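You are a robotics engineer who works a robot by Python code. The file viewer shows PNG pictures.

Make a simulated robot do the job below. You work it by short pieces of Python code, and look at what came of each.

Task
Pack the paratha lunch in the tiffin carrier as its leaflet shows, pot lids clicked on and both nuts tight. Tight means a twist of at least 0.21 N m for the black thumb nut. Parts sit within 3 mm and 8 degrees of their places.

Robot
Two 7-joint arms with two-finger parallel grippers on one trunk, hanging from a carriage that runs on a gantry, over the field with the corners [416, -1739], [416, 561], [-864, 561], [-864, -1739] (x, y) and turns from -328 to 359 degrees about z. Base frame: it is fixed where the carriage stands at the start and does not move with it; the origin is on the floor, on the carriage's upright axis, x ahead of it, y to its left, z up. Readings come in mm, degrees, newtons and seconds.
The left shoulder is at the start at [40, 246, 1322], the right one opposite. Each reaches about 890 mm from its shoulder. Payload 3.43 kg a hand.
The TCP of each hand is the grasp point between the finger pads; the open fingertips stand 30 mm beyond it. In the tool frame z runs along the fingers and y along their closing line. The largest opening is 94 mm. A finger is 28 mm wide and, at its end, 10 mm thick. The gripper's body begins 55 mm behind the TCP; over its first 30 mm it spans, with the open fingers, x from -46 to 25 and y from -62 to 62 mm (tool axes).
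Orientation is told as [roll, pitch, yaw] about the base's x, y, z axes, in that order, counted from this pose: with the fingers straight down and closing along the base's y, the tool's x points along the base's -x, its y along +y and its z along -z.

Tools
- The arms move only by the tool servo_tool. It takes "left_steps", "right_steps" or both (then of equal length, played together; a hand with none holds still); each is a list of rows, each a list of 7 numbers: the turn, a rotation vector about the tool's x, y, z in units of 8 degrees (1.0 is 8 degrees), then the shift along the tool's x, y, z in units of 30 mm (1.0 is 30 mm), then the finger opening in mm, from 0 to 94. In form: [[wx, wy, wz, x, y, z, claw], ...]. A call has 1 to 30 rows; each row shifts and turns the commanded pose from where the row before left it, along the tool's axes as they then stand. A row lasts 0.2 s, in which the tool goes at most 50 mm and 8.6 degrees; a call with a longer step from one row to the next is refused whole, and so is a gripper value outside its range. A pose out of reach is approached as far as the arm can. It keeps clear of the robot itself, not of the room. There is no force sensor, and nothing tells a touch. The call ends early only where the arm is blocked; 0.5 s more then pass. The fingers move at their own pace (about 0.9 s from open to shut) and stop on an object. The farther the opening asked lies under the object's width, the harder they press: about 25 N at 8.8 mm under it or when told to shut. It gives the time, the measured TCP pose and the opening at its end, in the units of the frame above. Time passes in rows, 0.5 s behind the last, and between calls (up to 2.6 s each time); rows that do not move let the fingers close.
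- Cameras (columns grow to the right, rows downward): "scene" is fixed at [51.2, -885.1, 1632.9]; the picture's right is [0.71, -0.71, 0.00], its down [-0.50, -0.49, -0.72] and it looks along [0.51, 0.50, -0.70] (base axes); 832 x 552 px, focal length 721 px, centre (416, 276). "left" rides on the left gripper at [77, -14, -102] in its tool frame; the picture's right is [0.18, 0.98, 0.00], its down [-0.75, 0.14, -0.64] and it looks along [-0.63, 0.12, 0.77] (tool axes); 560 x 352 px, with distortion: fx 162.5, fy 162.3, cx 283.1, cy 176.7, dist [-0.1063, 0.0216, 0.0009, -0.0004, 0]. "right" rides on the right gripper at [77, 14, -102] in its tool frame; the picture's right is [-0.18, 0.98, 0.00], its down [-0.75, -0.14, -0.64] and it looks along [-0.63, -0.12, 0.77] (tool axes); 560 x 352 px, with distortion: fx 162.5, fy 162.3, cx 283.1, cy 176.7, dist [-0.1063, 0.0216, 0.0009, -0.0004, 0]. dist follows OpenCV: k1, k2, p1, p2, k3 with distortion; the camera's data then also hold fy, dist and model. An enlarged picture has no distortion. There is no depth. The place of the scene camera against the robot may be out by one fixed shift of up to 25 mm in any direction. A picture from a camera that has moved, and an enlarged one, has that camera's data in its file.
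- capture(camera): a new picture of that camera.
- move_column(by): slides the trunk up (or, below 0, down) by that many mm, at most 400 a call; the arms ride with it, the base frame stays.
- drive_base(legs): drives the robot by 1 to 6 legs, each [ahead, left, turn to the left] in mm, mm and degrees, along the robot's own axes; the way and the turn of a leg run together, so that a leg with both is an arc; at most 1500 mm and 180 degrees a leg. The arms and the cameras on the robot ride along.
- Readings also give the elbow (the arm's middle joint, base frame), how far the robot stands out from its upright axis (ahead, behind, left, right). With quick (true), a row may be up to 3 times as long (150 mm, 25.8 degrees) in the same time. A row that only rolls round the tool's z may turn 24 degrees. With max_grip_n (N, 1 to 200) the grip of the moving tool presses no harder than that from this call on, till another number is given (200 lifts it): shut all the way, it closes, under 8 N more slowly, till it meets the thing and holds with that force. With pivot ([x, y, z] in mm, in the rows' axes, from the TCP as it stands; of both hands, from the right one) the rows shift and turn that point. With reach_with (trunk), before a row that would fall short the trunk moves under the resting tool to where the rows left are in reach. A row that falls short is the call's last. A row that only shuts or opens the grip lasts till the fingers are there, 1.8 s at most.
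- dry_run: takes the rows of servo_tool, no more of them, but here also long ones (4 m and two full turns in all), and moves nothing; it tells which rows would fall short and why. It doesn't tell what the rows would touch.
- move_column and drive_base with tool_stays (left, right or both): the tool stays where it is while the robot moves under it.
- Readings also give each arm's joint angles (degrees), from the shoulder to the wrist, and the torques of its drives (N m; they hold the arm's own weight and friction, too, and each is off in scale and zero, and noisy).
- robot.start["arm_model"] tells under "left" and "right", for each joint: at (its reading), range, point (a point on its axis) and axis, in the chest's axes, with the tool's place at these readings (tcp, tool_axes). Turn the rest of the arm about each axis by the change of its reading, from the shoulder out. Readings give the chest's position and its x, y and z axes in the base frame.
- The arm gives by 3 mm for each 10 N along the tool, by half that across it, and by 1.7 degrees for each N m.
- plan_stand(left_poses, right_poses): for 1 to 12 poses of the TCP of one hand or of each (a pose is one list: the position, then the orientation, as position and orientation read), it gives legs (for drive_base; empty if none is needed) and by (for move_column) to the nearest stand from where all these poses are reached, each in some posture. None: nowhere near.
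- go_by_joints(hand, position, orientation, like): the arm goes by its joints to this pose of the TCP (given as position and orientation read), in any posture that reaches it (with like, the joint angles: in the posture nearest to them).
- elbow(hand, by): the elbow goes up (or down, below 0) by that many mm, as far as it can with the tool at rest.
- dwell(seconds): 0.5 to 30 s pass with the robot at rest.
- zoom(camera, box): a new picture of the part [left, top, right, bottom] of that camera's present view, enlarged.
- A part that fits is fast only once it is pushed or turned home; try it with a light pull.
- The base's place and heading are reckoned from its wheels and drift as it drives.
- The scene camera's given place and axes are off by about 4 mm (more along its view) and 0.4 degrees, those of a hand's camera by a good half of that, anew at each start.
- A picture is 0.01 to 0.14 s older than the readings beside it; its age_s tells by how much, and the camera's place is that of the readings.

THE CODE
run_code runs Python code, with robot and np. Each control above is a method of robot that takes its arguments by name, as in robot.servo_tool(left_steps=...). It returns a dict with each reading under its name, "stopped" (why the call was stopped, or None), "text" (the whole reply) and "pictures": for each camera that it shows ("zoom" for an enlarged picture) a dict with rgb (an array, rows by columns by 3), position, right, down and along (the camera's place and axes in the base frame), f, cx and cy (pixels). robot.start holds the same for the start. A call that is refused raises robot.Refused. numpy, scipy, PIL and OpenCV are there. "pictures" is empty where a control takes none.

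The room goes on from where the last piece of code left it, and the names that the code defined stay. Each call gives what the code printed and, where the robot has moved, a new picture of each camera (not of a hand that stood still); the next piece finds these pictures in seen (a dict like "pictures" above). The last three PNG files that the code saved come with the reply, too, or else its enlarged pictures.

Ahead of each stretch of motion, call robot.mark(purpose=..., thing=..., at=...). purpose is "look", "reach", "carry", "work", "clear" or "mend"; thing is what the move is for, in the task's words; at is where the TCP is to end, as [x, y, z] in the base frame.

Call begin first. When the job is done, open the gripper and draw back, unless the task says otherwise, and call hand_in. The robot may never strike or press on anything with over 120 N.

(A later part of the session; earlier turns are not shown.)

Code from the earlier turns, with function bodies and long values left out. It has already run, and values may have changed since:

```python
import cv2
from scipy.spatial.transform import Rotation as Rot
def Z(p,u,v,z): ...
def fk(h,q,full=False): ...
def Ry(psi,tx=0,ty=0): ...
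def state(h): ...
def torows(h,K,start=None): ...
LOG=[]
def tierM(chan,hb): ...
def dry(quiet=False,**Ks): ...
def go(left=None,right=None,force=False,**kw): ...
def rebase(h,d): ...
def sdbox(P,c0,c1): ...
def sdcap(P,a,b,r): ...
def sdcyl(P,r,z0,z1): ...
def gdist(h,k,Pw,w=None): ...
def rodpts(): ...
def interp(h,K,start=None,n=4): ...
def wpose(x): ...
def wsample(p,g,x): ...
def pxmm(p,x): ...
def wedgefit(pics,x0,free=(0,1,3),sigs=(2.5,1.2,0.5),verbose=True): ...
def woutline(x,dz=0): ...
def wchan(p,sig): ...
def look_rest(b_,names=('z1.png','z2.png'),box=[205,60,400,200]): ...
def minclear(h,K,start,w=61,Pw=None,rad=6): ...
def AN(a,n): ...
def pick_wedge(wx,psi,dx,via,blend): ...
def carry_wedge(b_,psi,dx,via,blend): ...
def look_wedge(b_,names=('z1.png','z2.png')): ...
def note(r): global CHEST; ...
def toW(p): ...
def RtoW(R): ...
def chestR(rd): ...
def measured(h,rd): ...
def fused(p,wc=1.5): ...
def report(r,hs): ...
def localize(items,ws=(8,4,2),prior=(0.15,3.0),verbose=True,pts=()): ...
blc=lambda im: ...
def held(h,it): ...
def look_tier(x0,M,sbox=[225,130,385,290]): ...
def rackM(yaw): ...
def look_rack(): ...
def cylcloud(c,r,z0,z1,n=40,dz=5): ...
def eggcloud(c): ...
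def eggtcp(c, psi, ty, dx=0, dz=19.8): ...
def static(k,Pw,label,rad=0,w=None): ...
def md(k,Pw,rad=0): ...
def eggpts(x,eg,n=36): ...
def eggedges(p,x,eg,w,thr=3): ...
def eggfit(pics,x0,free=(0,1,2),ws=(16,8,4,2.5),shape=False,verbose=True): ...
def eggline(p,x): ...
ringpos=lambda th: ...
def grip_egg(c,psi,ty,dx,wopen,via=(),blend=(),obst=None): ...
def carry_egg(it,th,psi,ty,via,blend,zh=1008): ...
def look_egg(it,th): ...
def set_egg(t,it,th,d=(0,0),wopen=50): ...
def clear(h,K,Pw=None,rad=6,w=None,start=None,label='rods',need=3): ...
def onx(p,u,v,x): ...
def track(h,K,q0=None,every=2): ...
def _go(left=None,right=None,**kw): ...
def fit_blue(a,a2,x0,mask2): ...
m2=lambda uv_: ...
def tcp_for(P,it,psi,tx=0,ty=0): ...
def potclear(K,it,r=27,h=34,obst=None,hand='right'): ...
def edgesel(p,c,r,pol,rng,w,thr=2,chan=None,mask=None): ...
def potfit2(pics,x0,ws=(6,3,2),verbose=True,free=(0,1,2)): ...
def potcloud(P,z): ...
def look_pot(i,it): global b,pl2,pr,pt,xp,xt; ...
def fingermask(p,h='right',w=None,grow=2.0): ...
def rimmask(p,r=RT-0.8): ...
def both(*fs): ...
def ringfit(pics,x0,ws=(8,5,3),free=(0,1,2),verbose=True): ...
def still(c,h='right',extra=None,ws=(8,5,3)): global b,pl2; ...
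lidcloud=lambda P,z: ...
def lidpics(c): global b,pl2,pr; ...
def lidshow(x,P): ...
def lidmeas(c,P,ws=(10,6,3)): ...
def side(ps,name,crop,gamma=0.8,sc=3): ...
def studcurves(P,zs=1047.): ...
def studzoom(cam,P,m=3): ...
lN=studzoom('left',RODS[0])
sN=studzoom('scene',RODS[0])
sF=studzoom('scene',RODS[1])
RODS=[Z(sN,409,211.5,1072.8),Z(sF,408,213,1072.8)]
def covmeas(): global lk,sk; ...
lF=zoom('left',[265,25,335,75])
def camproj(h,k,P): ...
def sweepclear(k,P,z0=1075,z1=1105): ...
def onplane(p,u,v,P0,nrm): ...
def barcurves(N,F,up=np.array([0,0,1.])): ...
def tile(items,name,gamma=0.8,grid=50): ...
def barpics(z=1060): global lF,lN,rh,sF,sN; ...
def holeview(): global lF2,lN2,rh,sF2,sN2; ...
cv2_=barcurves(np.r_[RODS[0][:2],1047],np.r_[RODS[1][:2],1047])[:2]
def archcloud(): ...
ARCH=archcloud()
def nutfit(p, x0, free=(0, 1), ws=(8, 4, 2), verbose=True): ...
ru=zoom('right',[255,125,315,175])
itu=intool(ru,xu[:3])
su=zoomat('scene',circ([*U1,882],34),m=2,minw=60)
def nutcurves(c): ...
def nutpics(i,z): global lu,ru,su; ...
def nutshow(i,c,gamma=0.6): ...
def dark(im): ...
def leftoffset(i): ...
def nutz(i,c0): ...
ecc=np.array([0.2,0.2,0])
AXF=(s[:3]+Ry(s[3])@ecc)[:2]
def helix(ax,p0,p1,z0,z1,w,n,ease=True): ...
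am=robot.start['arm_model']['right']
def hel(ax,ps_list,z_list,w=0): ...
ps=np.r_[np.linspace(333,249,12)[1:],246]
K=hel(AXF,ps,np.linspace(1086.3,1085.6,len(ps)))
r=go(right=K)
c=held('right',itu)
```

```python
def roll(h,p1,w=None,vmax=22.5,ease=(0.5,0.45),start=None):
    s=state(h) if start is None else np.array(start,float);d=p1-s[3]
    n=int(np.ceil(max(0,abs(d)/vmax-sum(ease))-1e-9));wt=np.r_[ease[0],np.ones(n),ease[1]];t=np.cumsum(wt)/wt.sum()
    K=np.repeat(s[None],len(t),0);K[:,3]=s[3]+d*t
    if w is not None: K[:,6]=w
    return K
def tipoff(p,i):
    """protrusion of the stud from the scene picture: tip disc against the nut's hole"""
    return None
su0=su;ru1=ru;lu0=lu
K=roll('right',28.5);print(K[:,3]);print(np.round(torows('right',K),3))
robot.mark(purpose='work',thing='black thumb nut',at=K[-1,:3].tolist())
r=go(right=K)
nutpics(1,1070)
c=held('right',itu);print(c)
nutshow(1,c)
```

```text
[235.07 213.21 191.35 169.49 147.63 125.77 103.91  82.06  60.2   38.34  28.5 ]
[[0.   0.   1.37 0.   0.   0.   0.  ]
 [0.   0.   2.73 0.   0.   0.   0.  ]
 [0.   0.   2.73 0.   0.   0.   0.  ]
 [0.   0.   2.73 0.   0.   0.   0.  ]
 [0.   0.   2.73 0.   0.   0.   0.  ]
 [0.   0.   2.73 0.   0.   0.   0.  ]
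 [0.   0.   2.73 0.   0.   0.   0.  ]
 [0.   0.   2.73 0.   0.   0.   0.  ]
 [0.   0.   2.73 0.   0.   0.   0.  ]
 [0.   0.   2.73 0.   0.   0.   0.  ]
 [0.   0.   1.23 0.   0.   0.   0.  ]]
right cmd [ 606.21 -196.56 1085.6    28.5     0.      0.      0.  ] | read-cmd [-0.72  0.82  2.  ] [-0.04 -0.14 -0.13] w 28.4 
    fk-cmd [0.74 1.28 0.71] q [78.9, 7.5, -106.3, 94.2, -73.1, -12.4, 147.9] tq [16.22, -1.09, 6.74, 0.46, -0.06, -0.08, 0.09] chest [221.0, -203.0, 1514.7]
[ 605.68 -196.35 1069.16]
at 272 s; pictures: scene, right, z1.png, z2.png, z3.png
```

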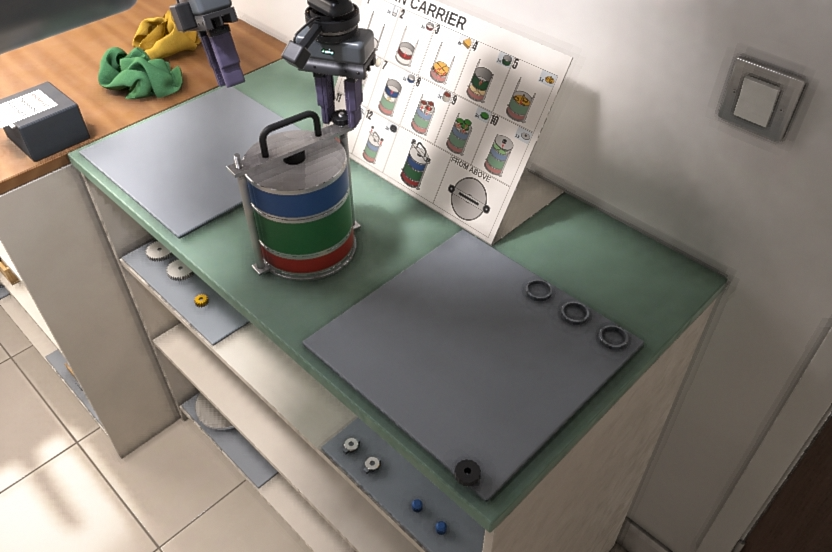

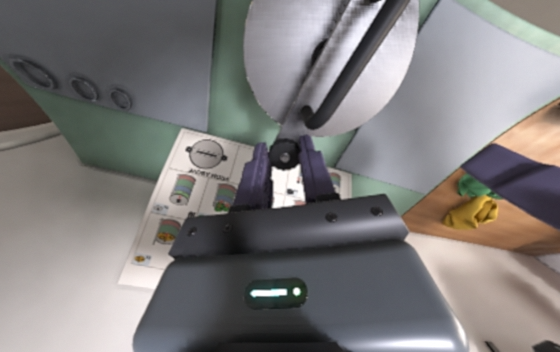

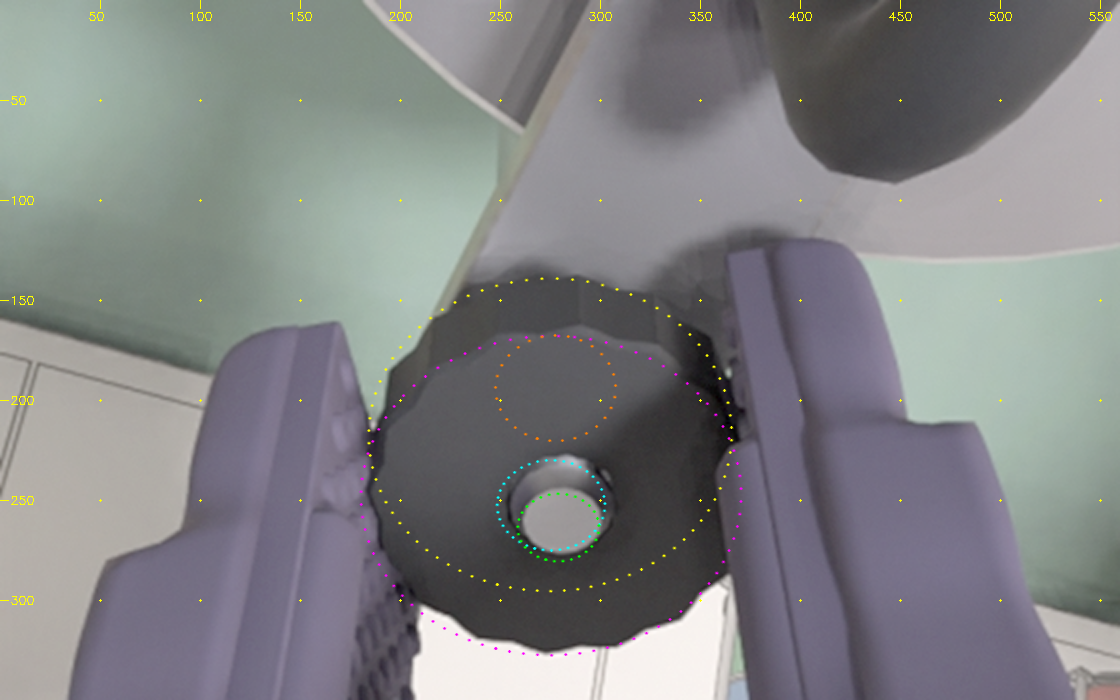

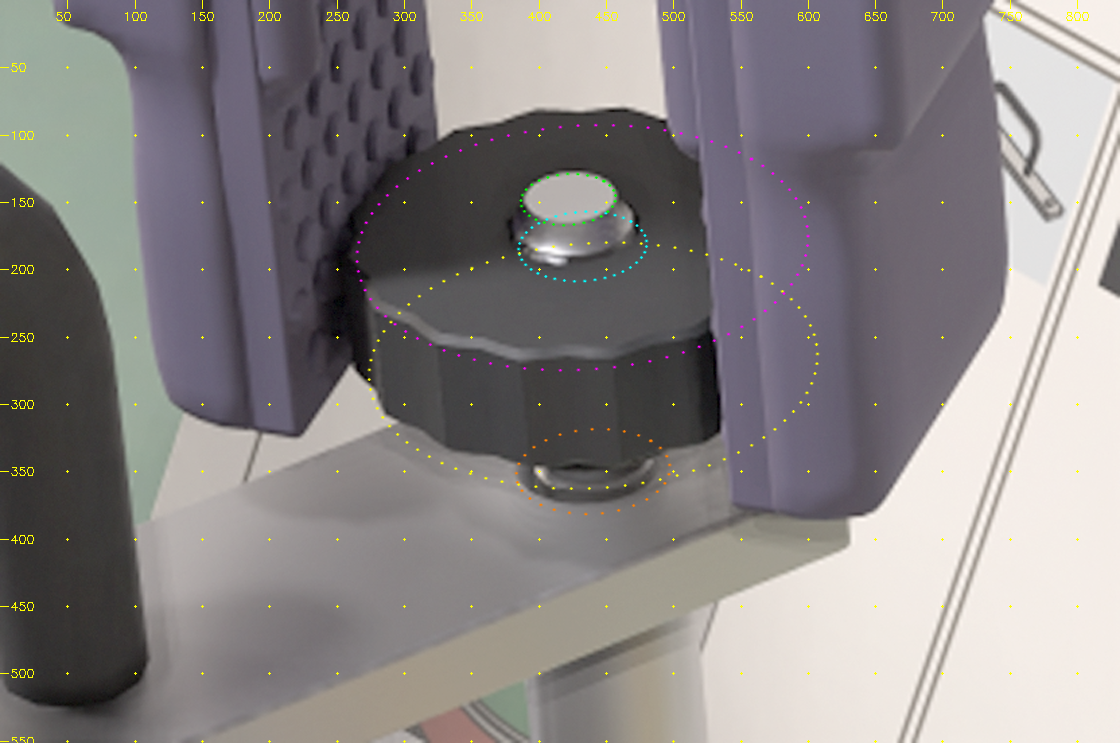

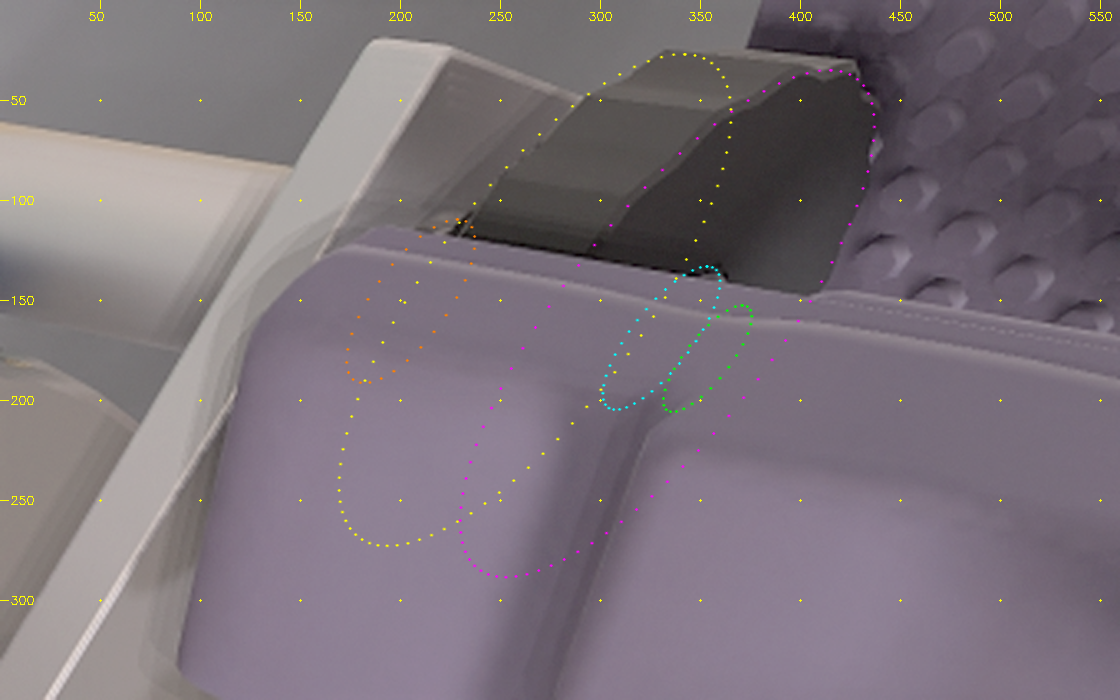

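```python
def back(h,p1,z1,xy=None,w=36,lift=13):
    s=state(h);xy=s[:2] if xy is None else np.asarray(xy);top=max(s[2],z1)+lift
    a=s.copy();a[6]=w
    b=a.copy();b[2]=(s[2]+top)/2;b[3]+=2
    c=b.copy();c[2]=top;c[3]+=8;c[:2]=xy
    M=roll(h,p1-10,w,start=c,ease=(0.75,0.75))
    d=M[-1].copy();d[3]+=8;d[2]=(top+z1)/2
    e=d.copy();e[3]=p1;e[2]=z1
    return np.vstack([a,b,c,M,d,e])
def stroke(h,p1,dz,close=True):
    s=state(h);a=s.copy();a[6]=0
    b=a.copy();b[3]-=8;b[2]+=dz*0.6
    M=roll(h,p1+6,0,start=b,ease=(0.75,0.7))
    e=M[-1].copy();e[3]=p1;e[2]=s[2]+dz
    return np.vstack(([a] if close else [])+[b,M,e])
RU={'F0':ru}
K=back('right',343.5,1085.8);print(K[:,[2,3,6]].T)
clear('right',K,ARCH,5,label='arch',need=2)
robot.mark(purpose='work',thing='black thumb nut',at=K[-1,:3].tolist())
r=go(right=K)
nutpics(1,1070)
c=np.r_[RODS[1][:2],1070.3]
nutshow(1,c)
```

```text
[[1085.6  1092.2  1098.8  1098.8  1098.8  1098.8  1098.8  1098.8  1098.8  1098.8  1098.8  1098.8  1098.8  1098.8  1098.8  1098.8  1098.8  1092.3  1085.8 ]
 [  28.5    30.5    38.5    54.89   76.74   98.59  120.44  142.3   164.15  186.    207.85  229.7   251.56  273.41  295.26  317.11  333.5   341.5   343.5 ]
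 [  36.     36.     36.     36.     36.     36.     36.     36.     36.     36.     36.     36.     36.     36.     36.     36.     36.     36.     36.  ]]
clearance to arch [('tip', (4.1, 12)), ('finger', (6.9, 14)), ('slide', (47.7, 0))]
right cmd [ 606.21 -196.56 1085.8   343.5     0.      0.     36.  ] | read-cmd [1.28 0.22 0.2 ] [ 0.07 -0.12 -0.03] w 35.6 
    fk-cmd [1.57 0.05 0.13] q [101.5, -6.1, -135.8, 99.0, -42.0, 4.6, -151.3] tq [16.95, 2.38, 5.13, -1.7, -0.01, 0.02, 0.03] chest [221.1, -203.9, 1516.5]
at 277 s; pictures: scene, right, z1.png, z2.png, z3.png
```

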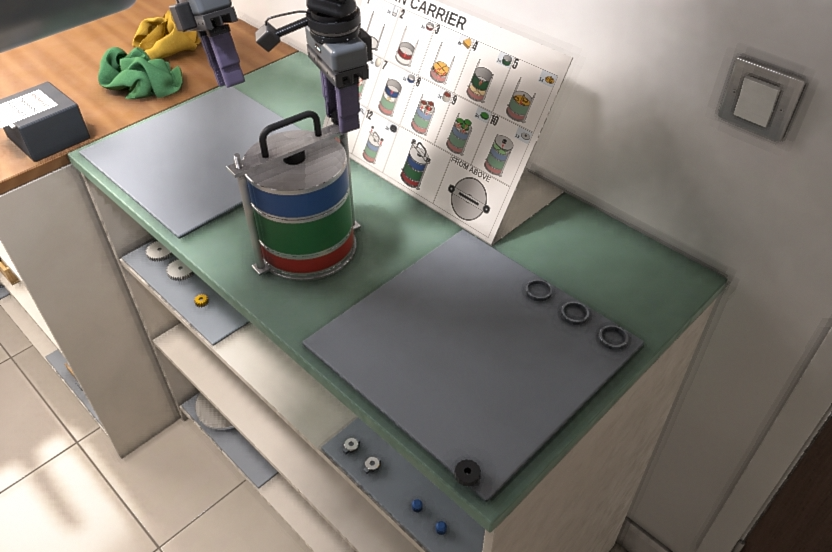

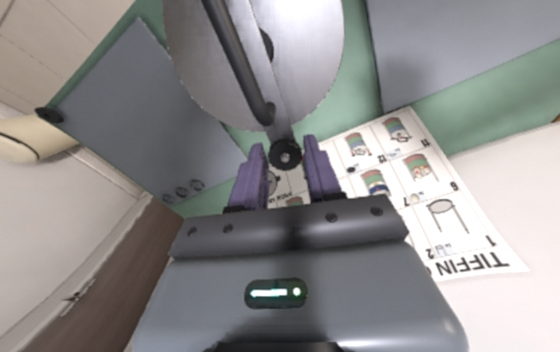

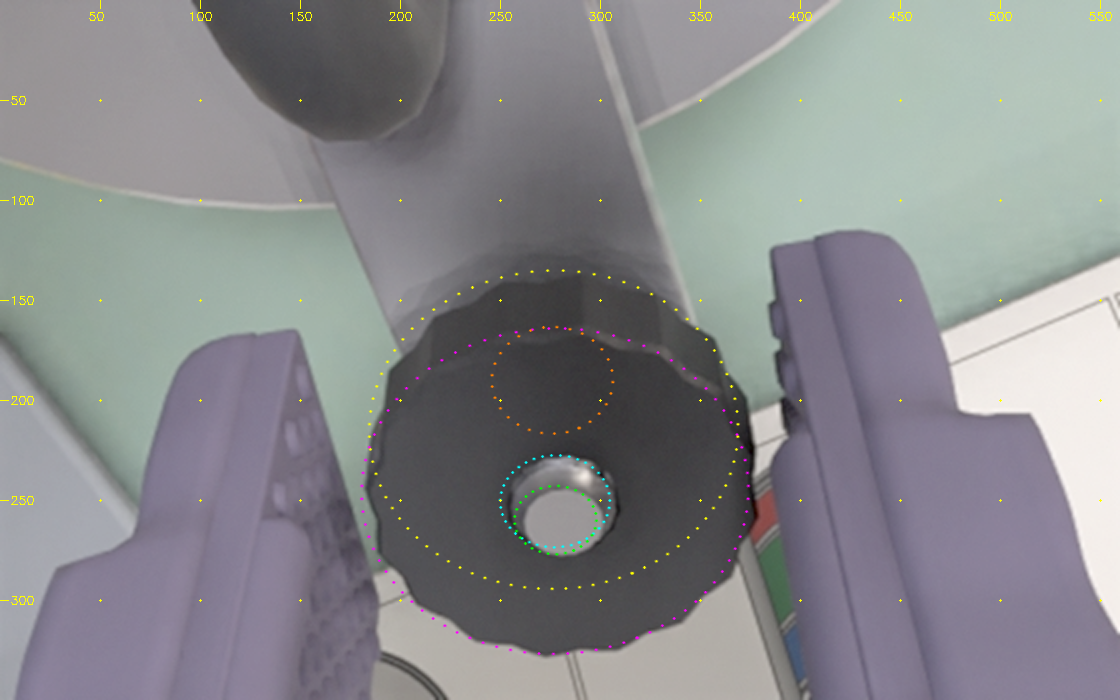

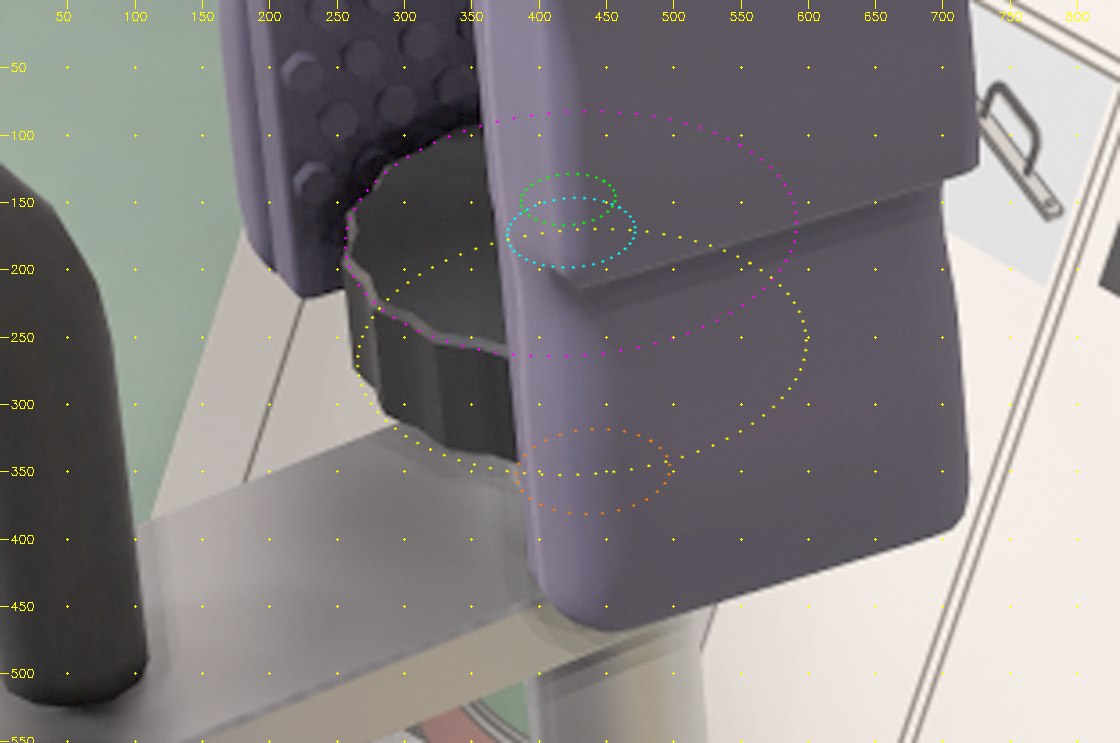

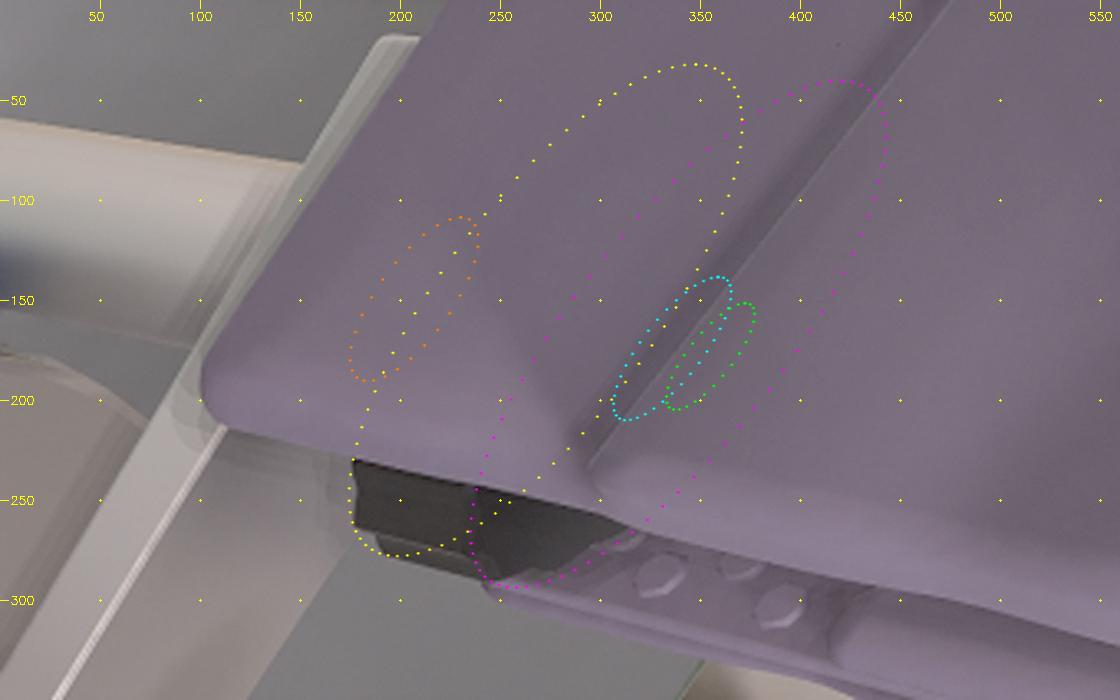

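```python
def stroke(h,p1,dz,pre=(0,0,0),post=(0,0)):
    s=state(h);rows_=[]
    if np.any(pre):
        s=s.copy();s[:3]+=pre;rows_.append(s.copy())
    a=s.copy();a[6]=0
    b=a.copy();b[3]-=8;b[2]+=dz*0.6;b[:2]+=post
    M=roll(h,p1+6,0,start=b,ease=(0.75,0.7))
    e=M[-1].copy();e[3]=p1;e[2]=s[2]+dz
    return np.vstack(rows_+[a,b,M,e])
print(state('right'))
K=stroke('right',28.5,-1.1,pre=(-1.3,0,0.9),post=(0.7,0));print(K[:,[0,2,3,6]].T)
robot.mark(purpose='work',thing='black thumb nut',at=K[-1,:3].tolist())
r=go(right=K)
nutpics(1,1070)
c=np.r_[RODS[1][:2],1069.2]
nutshow(1,c)
```

```text
[ 606.21 -196.56 1085.8   343.5     0.      0.     36.  ]
[[ 604.91  604.91  605.61  605.61  605.61  605.61  605.61  605.61  605.61  605.61  605.61  605.61  605.61  605.61  605.61  605.61  605.61  605.61]
 [1086.7  1086.7  1086.04 1086.04 1086.04 1086.04 1086.04 1086.04 1086.04 1086.04 1086.04 1086.04 1086.04 1086.04 1086.04 1086.04 1086.04 1085.6 ]
 [ 343.5   343.5   335.5   318.72  296.34  273.96  251.58  229.2   206.82  184.44  162.06  139.68  117.3    94.92   72.54   50.17   34.5    28.5 ]
 [  36.      0.      0.      0.      0.      0.      0.      0.      0.      0.      0.      0.      0.      0.      0.      0.      0.      0.  ]]
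right cmd [ 605.61 -196.56 1085.6    28.5     0.      0.      0.  ] | read-cmd [-0.92 -2.28  2.1 ] [-0.31 -0.06 -0.03] w 28.5 
    fk-cmd [-1.02 -2.93  1.29] q [79.1, 7.7, -106.5, 94.7, -73.2, -12.3, 148.2] tq [18.33, -1.77, 8.59, 0.04, 1.04, -0.53, -0.06] chest [220.2, -204.7, 1514.9]
at 282 s; pictures: scene, right, z1.png, z2.png, z3.png
```

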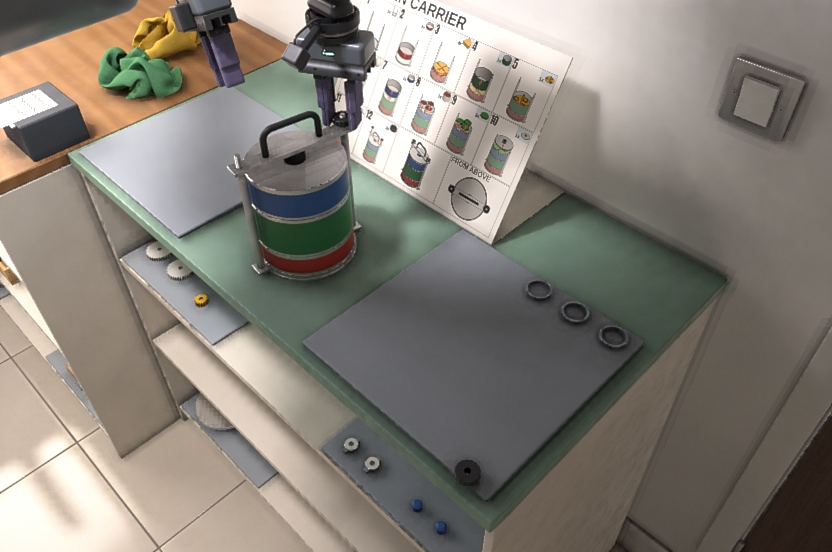

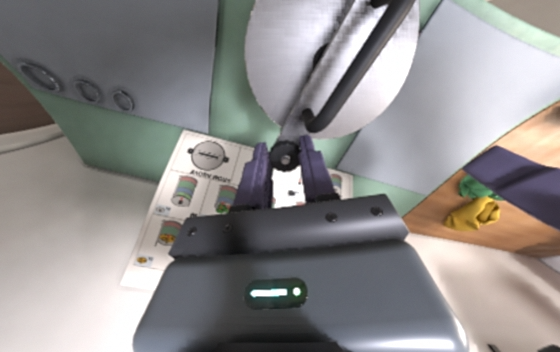

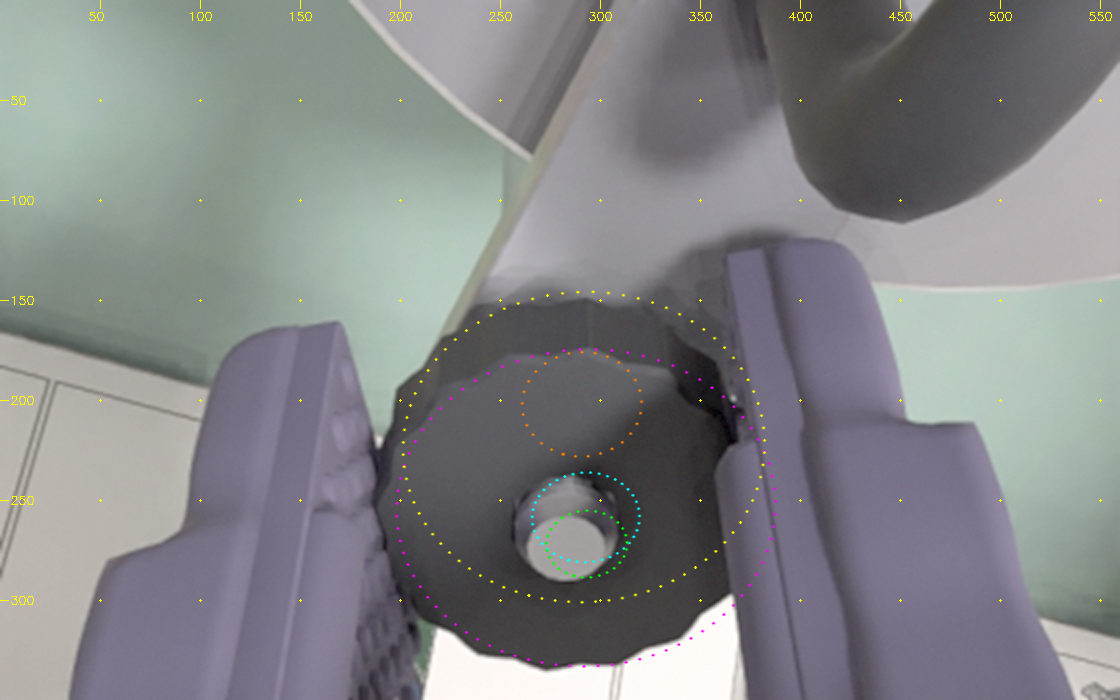

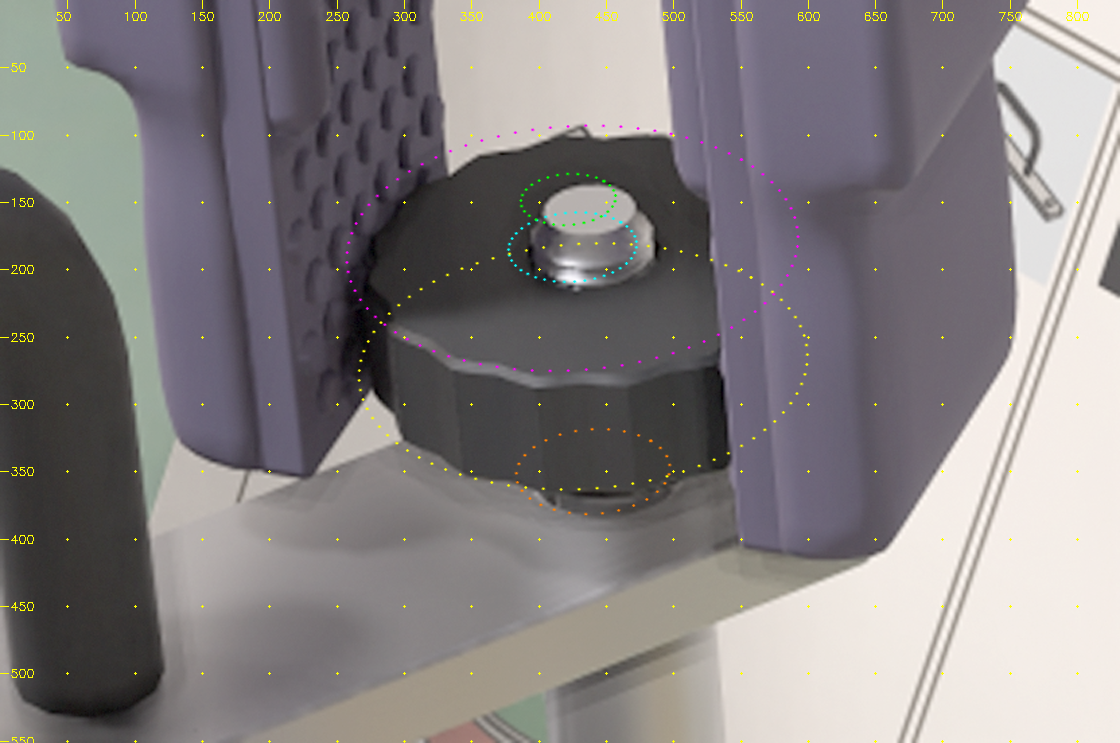

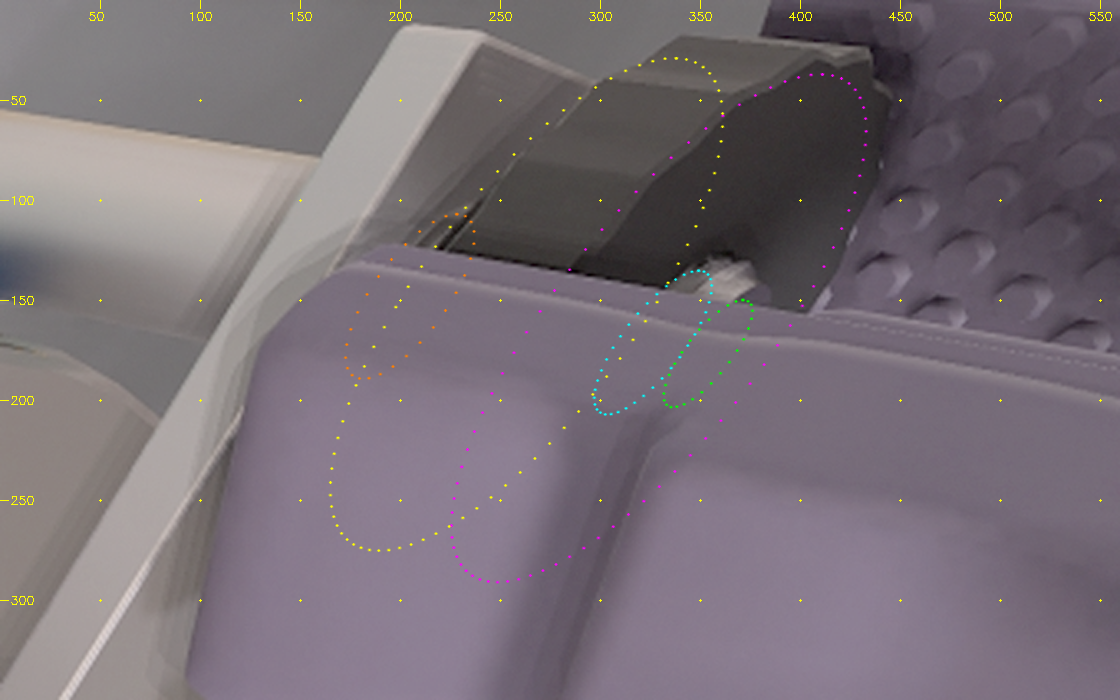

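```python
def jac(h,q):
    p0,R0=fk(h,q);J=np.zeros((6,7))
    for j in range(7):
        d=np.array(q,float);d[j]+=0.01;p,R=fk(h,d)
        J[:3,j]=(p-p0)/np.radians(0.01)/1000;J[3:,j]=Rot.from_matrix(R@R0.T).as_rotvec()/np.radians(0.01)
    return J
q=LOG[-1][0]['right_joint angles'];J=jac('right',q)
dt=np.array(LOG[-1][0]['right_joint torques'])-np.array([16.22,-1.09,6.74,0.46,-0.06,-0.08,0.09])
Wt=np.diag([1,1,1,1,8,8,8.])
F=np.linalg.lstsq(Wt@J[:3].T,Wt@dt,rcond=None)[0];print('force of hand on nut',F,J[:3].T@F,dt)
barpics(1052)
tile([(sN,cv2_),(sF,cv2_),(lN,cv2_),(lF,cv2_)],'z1.png')
```

```text
force of hand on nut [2.68 3.97 1.79] [ 1.76 -1.08  2.2  -0.49  1.08 -0.47 -0.  ] [ 2.11 -0.68  1.85 -0.42  1.1  -0.45 -0.15]
at 282 s; pictures: z1.png
```

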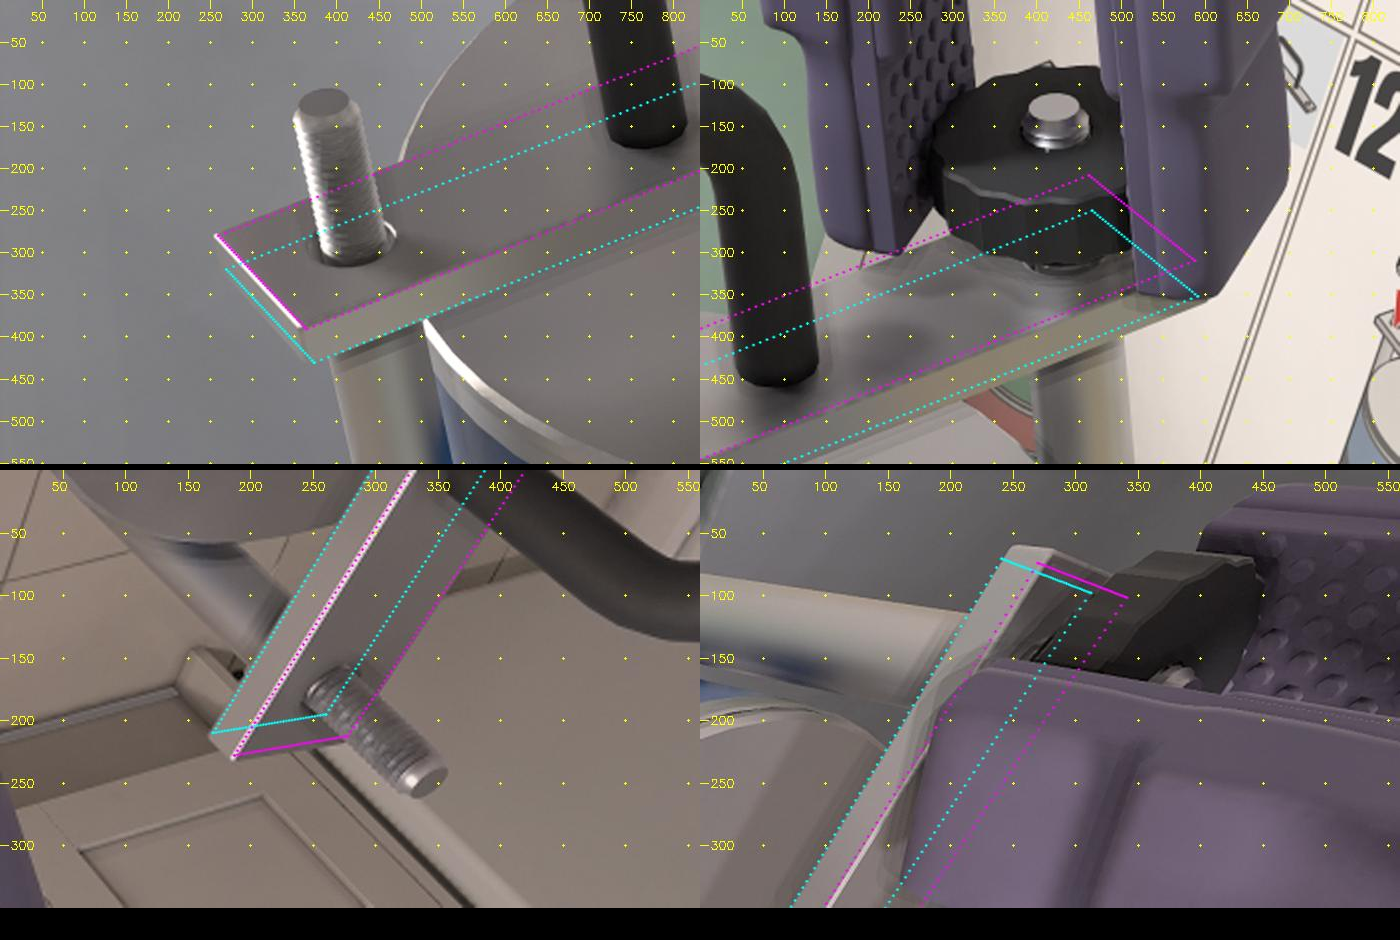

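```python
def tipdisc(p,u0,v0,name=None):
    """centre of the stud's flat tip in an enlarged picture"""
    im=cv2.GaussianBlur(np.asarray(p['rgb']).astype(np.float32).mean(2),(0,0),1.5)
    ref=np.median(im[int(v0)-5:int(v0)+6,int(u0)-8:int(u0)+9])
    m=(np.abs(im-ref)<0.09*ref).astype(np.uint8);m=cv2.morphologyEx(m,cv2.MORPH_OPEN,cv2.getStructuringElement(cv2.MORPH_ELLIPSE,(15,15)))
    n,lab,st,cen=cv2.connectedComponentsWithStats(m);l=lab[int(v0),int(u0)]
    return cen[l],st[l]
a,sa=tipdisc(su0,423,146);b,sb=tipdisc(su,437,154);print(a,sa,b,sb)
dF=Z(su,*b,1072.8)-Z(su0,*a,1072.8);print(dF,Z(su0,*a,1072.8))
RODS=np.array(RODS,float);RODS[1,:2]+=dF[:2];print(RODS)
OFF=np.array([1.08,-0.58])
RU['F1']=ru;su1=su
K=back('right',343.5,1086.0,xy=RODS[1,:2]+OFF)
clear('right',K,ARCH+[0,-1.5,0],5,label='arch',need=2)
robot.mark(purpose='work',thing='black thumb nut',at=K[-1,:3].tolist())
r=go(right=K)
nutpics(1,1070)
c=np.r_[RODS[1][:2],1069.2]
nutshow(1,c)
```

```text
[423.16 146.19] [ 392  130   63   33 1613] [437.71 155.78] [ 407  140   63   33 1623]
[-0.13 -2.1   0.  ] [ 605.38 -195.9  1072.8 ]
[[ 443.57 -171.67 1072.8 ]
 [ 605.   -198.09 1072.8 ]]
clearance to arch [('tip', (4.1, 12)), ('finger', (7.0, 6)), ('slide', (47.8, 0))]
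right cmd [ 606.08 -198.67 1086.    343.5     0.      0.     36.  ] | read-cmd [ 0.22 -1.48  0.3 ] [ 0.1  -0.03 -0.03] w 35.5 
    fk-cmd [-0.19  0.18  0.71] q [101.6, -5.7, -135.7, 99.5, -42.2, 4.6, -151.3] tq [16.78, 2.13, 5.07, -1.35, -0.09, 0.02, 0.0] chest [220.8, -203.3, 1516.4]
at 286 s; pictures: scene, right, z1.png, z2.png, z3.png
```

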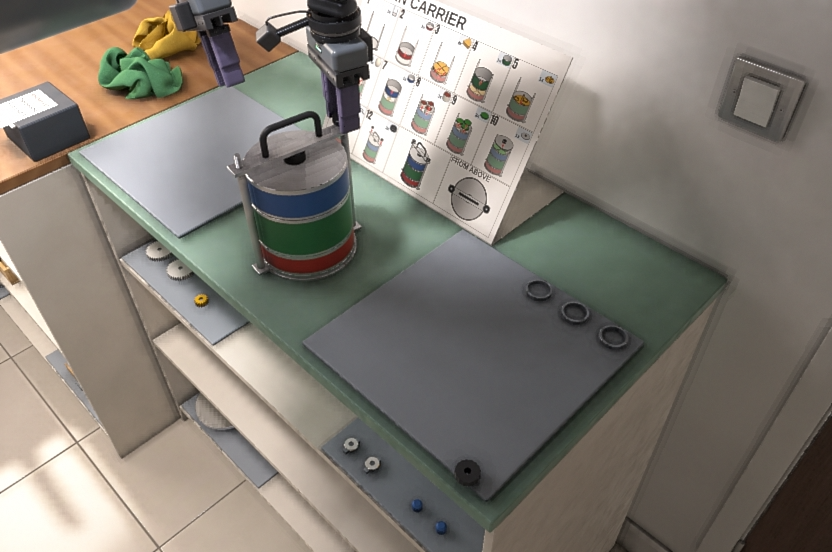

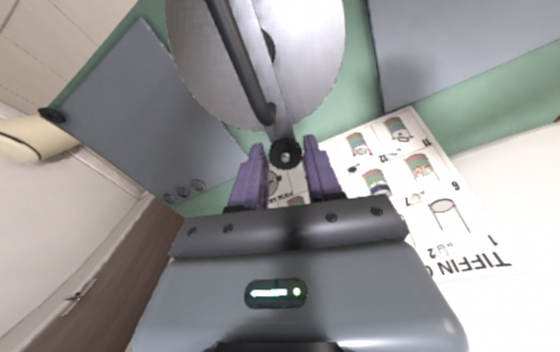

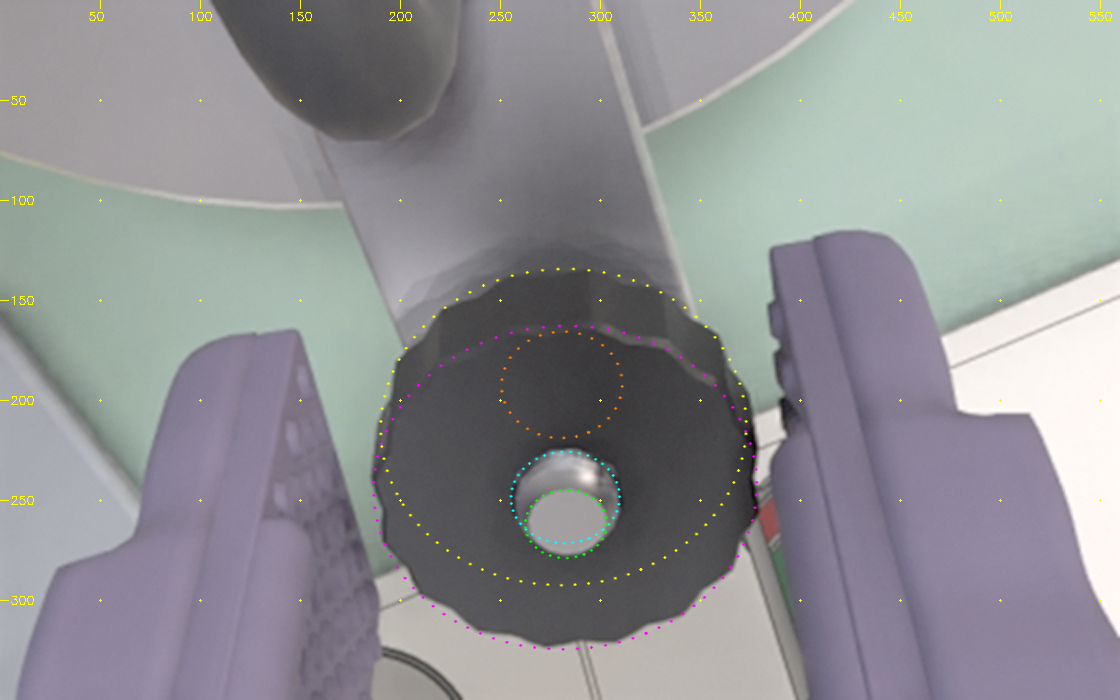

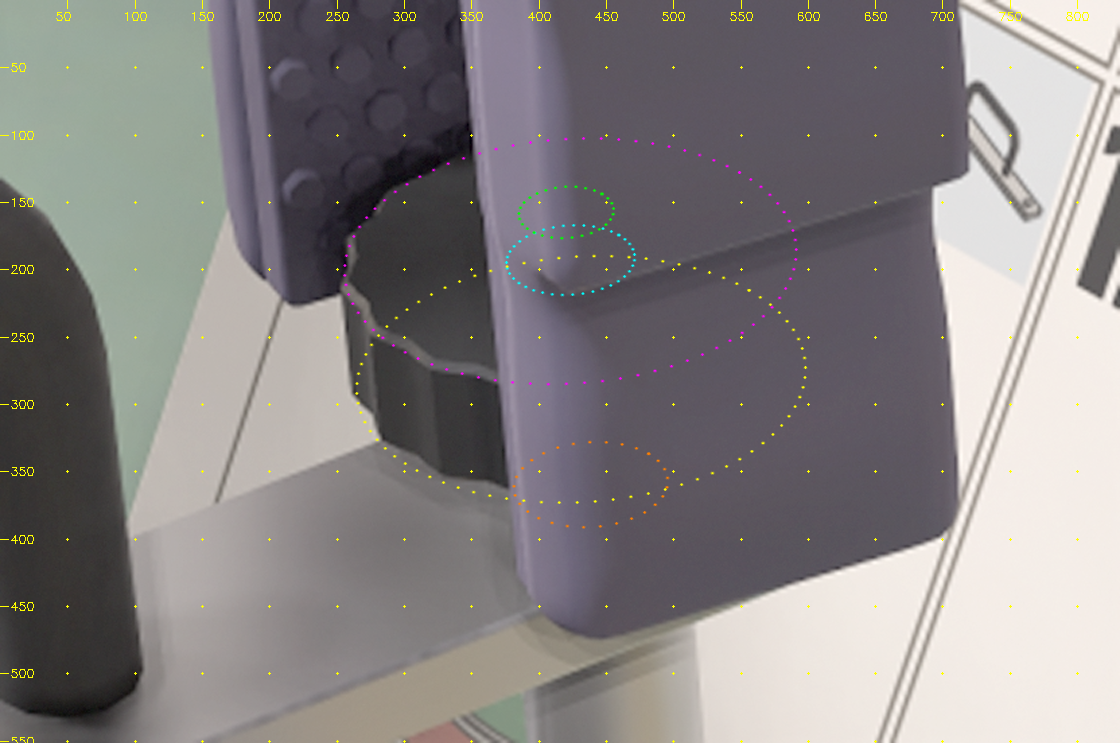

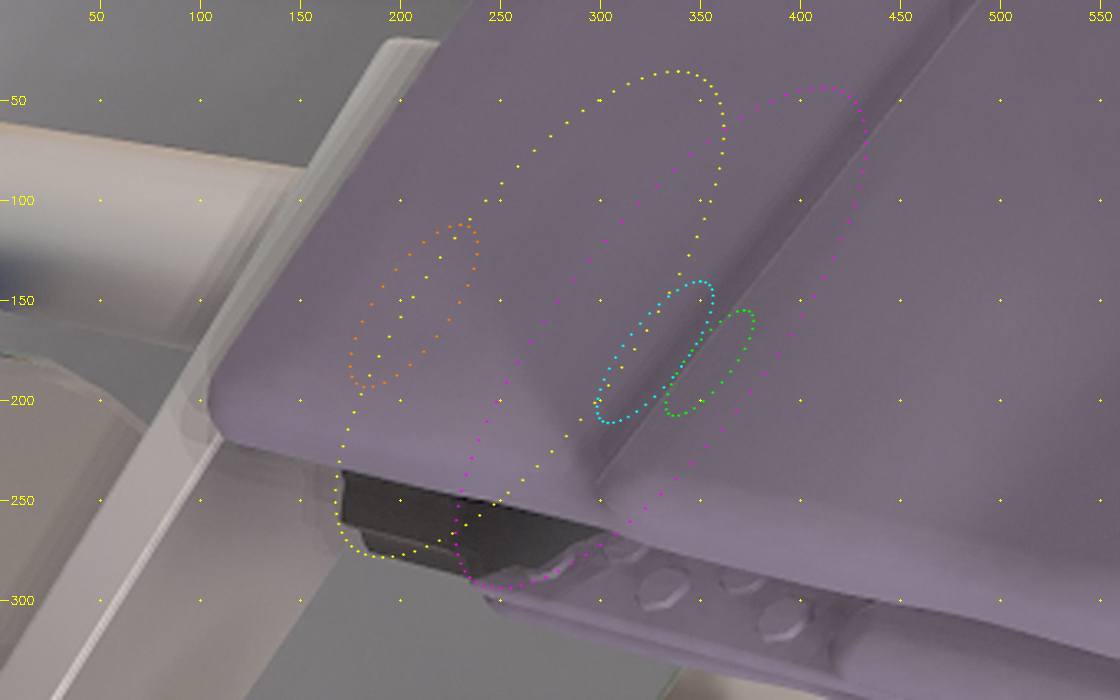

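```python
K=stroke('right',28.5,-1.1,post=(0,0.3))
robot.mark(purpose='work',thing='black thumb nut',at=K[-1,:3].tolist())
r=go(right=K)
nutpics(1,1070)
c=np.r_[RODS[1][:2],1068.1]
nutshow(1,c)
```

```text
right cmd [ 606.08 -198.37 1084.9    28.5     0.      0.      0.  ] | read-cmd [ 0.02 -0.18  0.1 ] [ 0.01 -0.22 -0.03] w 28.3 
    fk-cmd [-0.4   0.55  0.64] q [79.1, 7.8, -106.4, 94.6, -73.0, -12.2, 147.8] tq [17.08, -0.52, 7.52, 0.65, -0.13, 0.0, 0.05] chest [220.2, -203.9, 1513.1]
at 291 s; pictures: scene, right, z1.png, z2.png, z3.png
```

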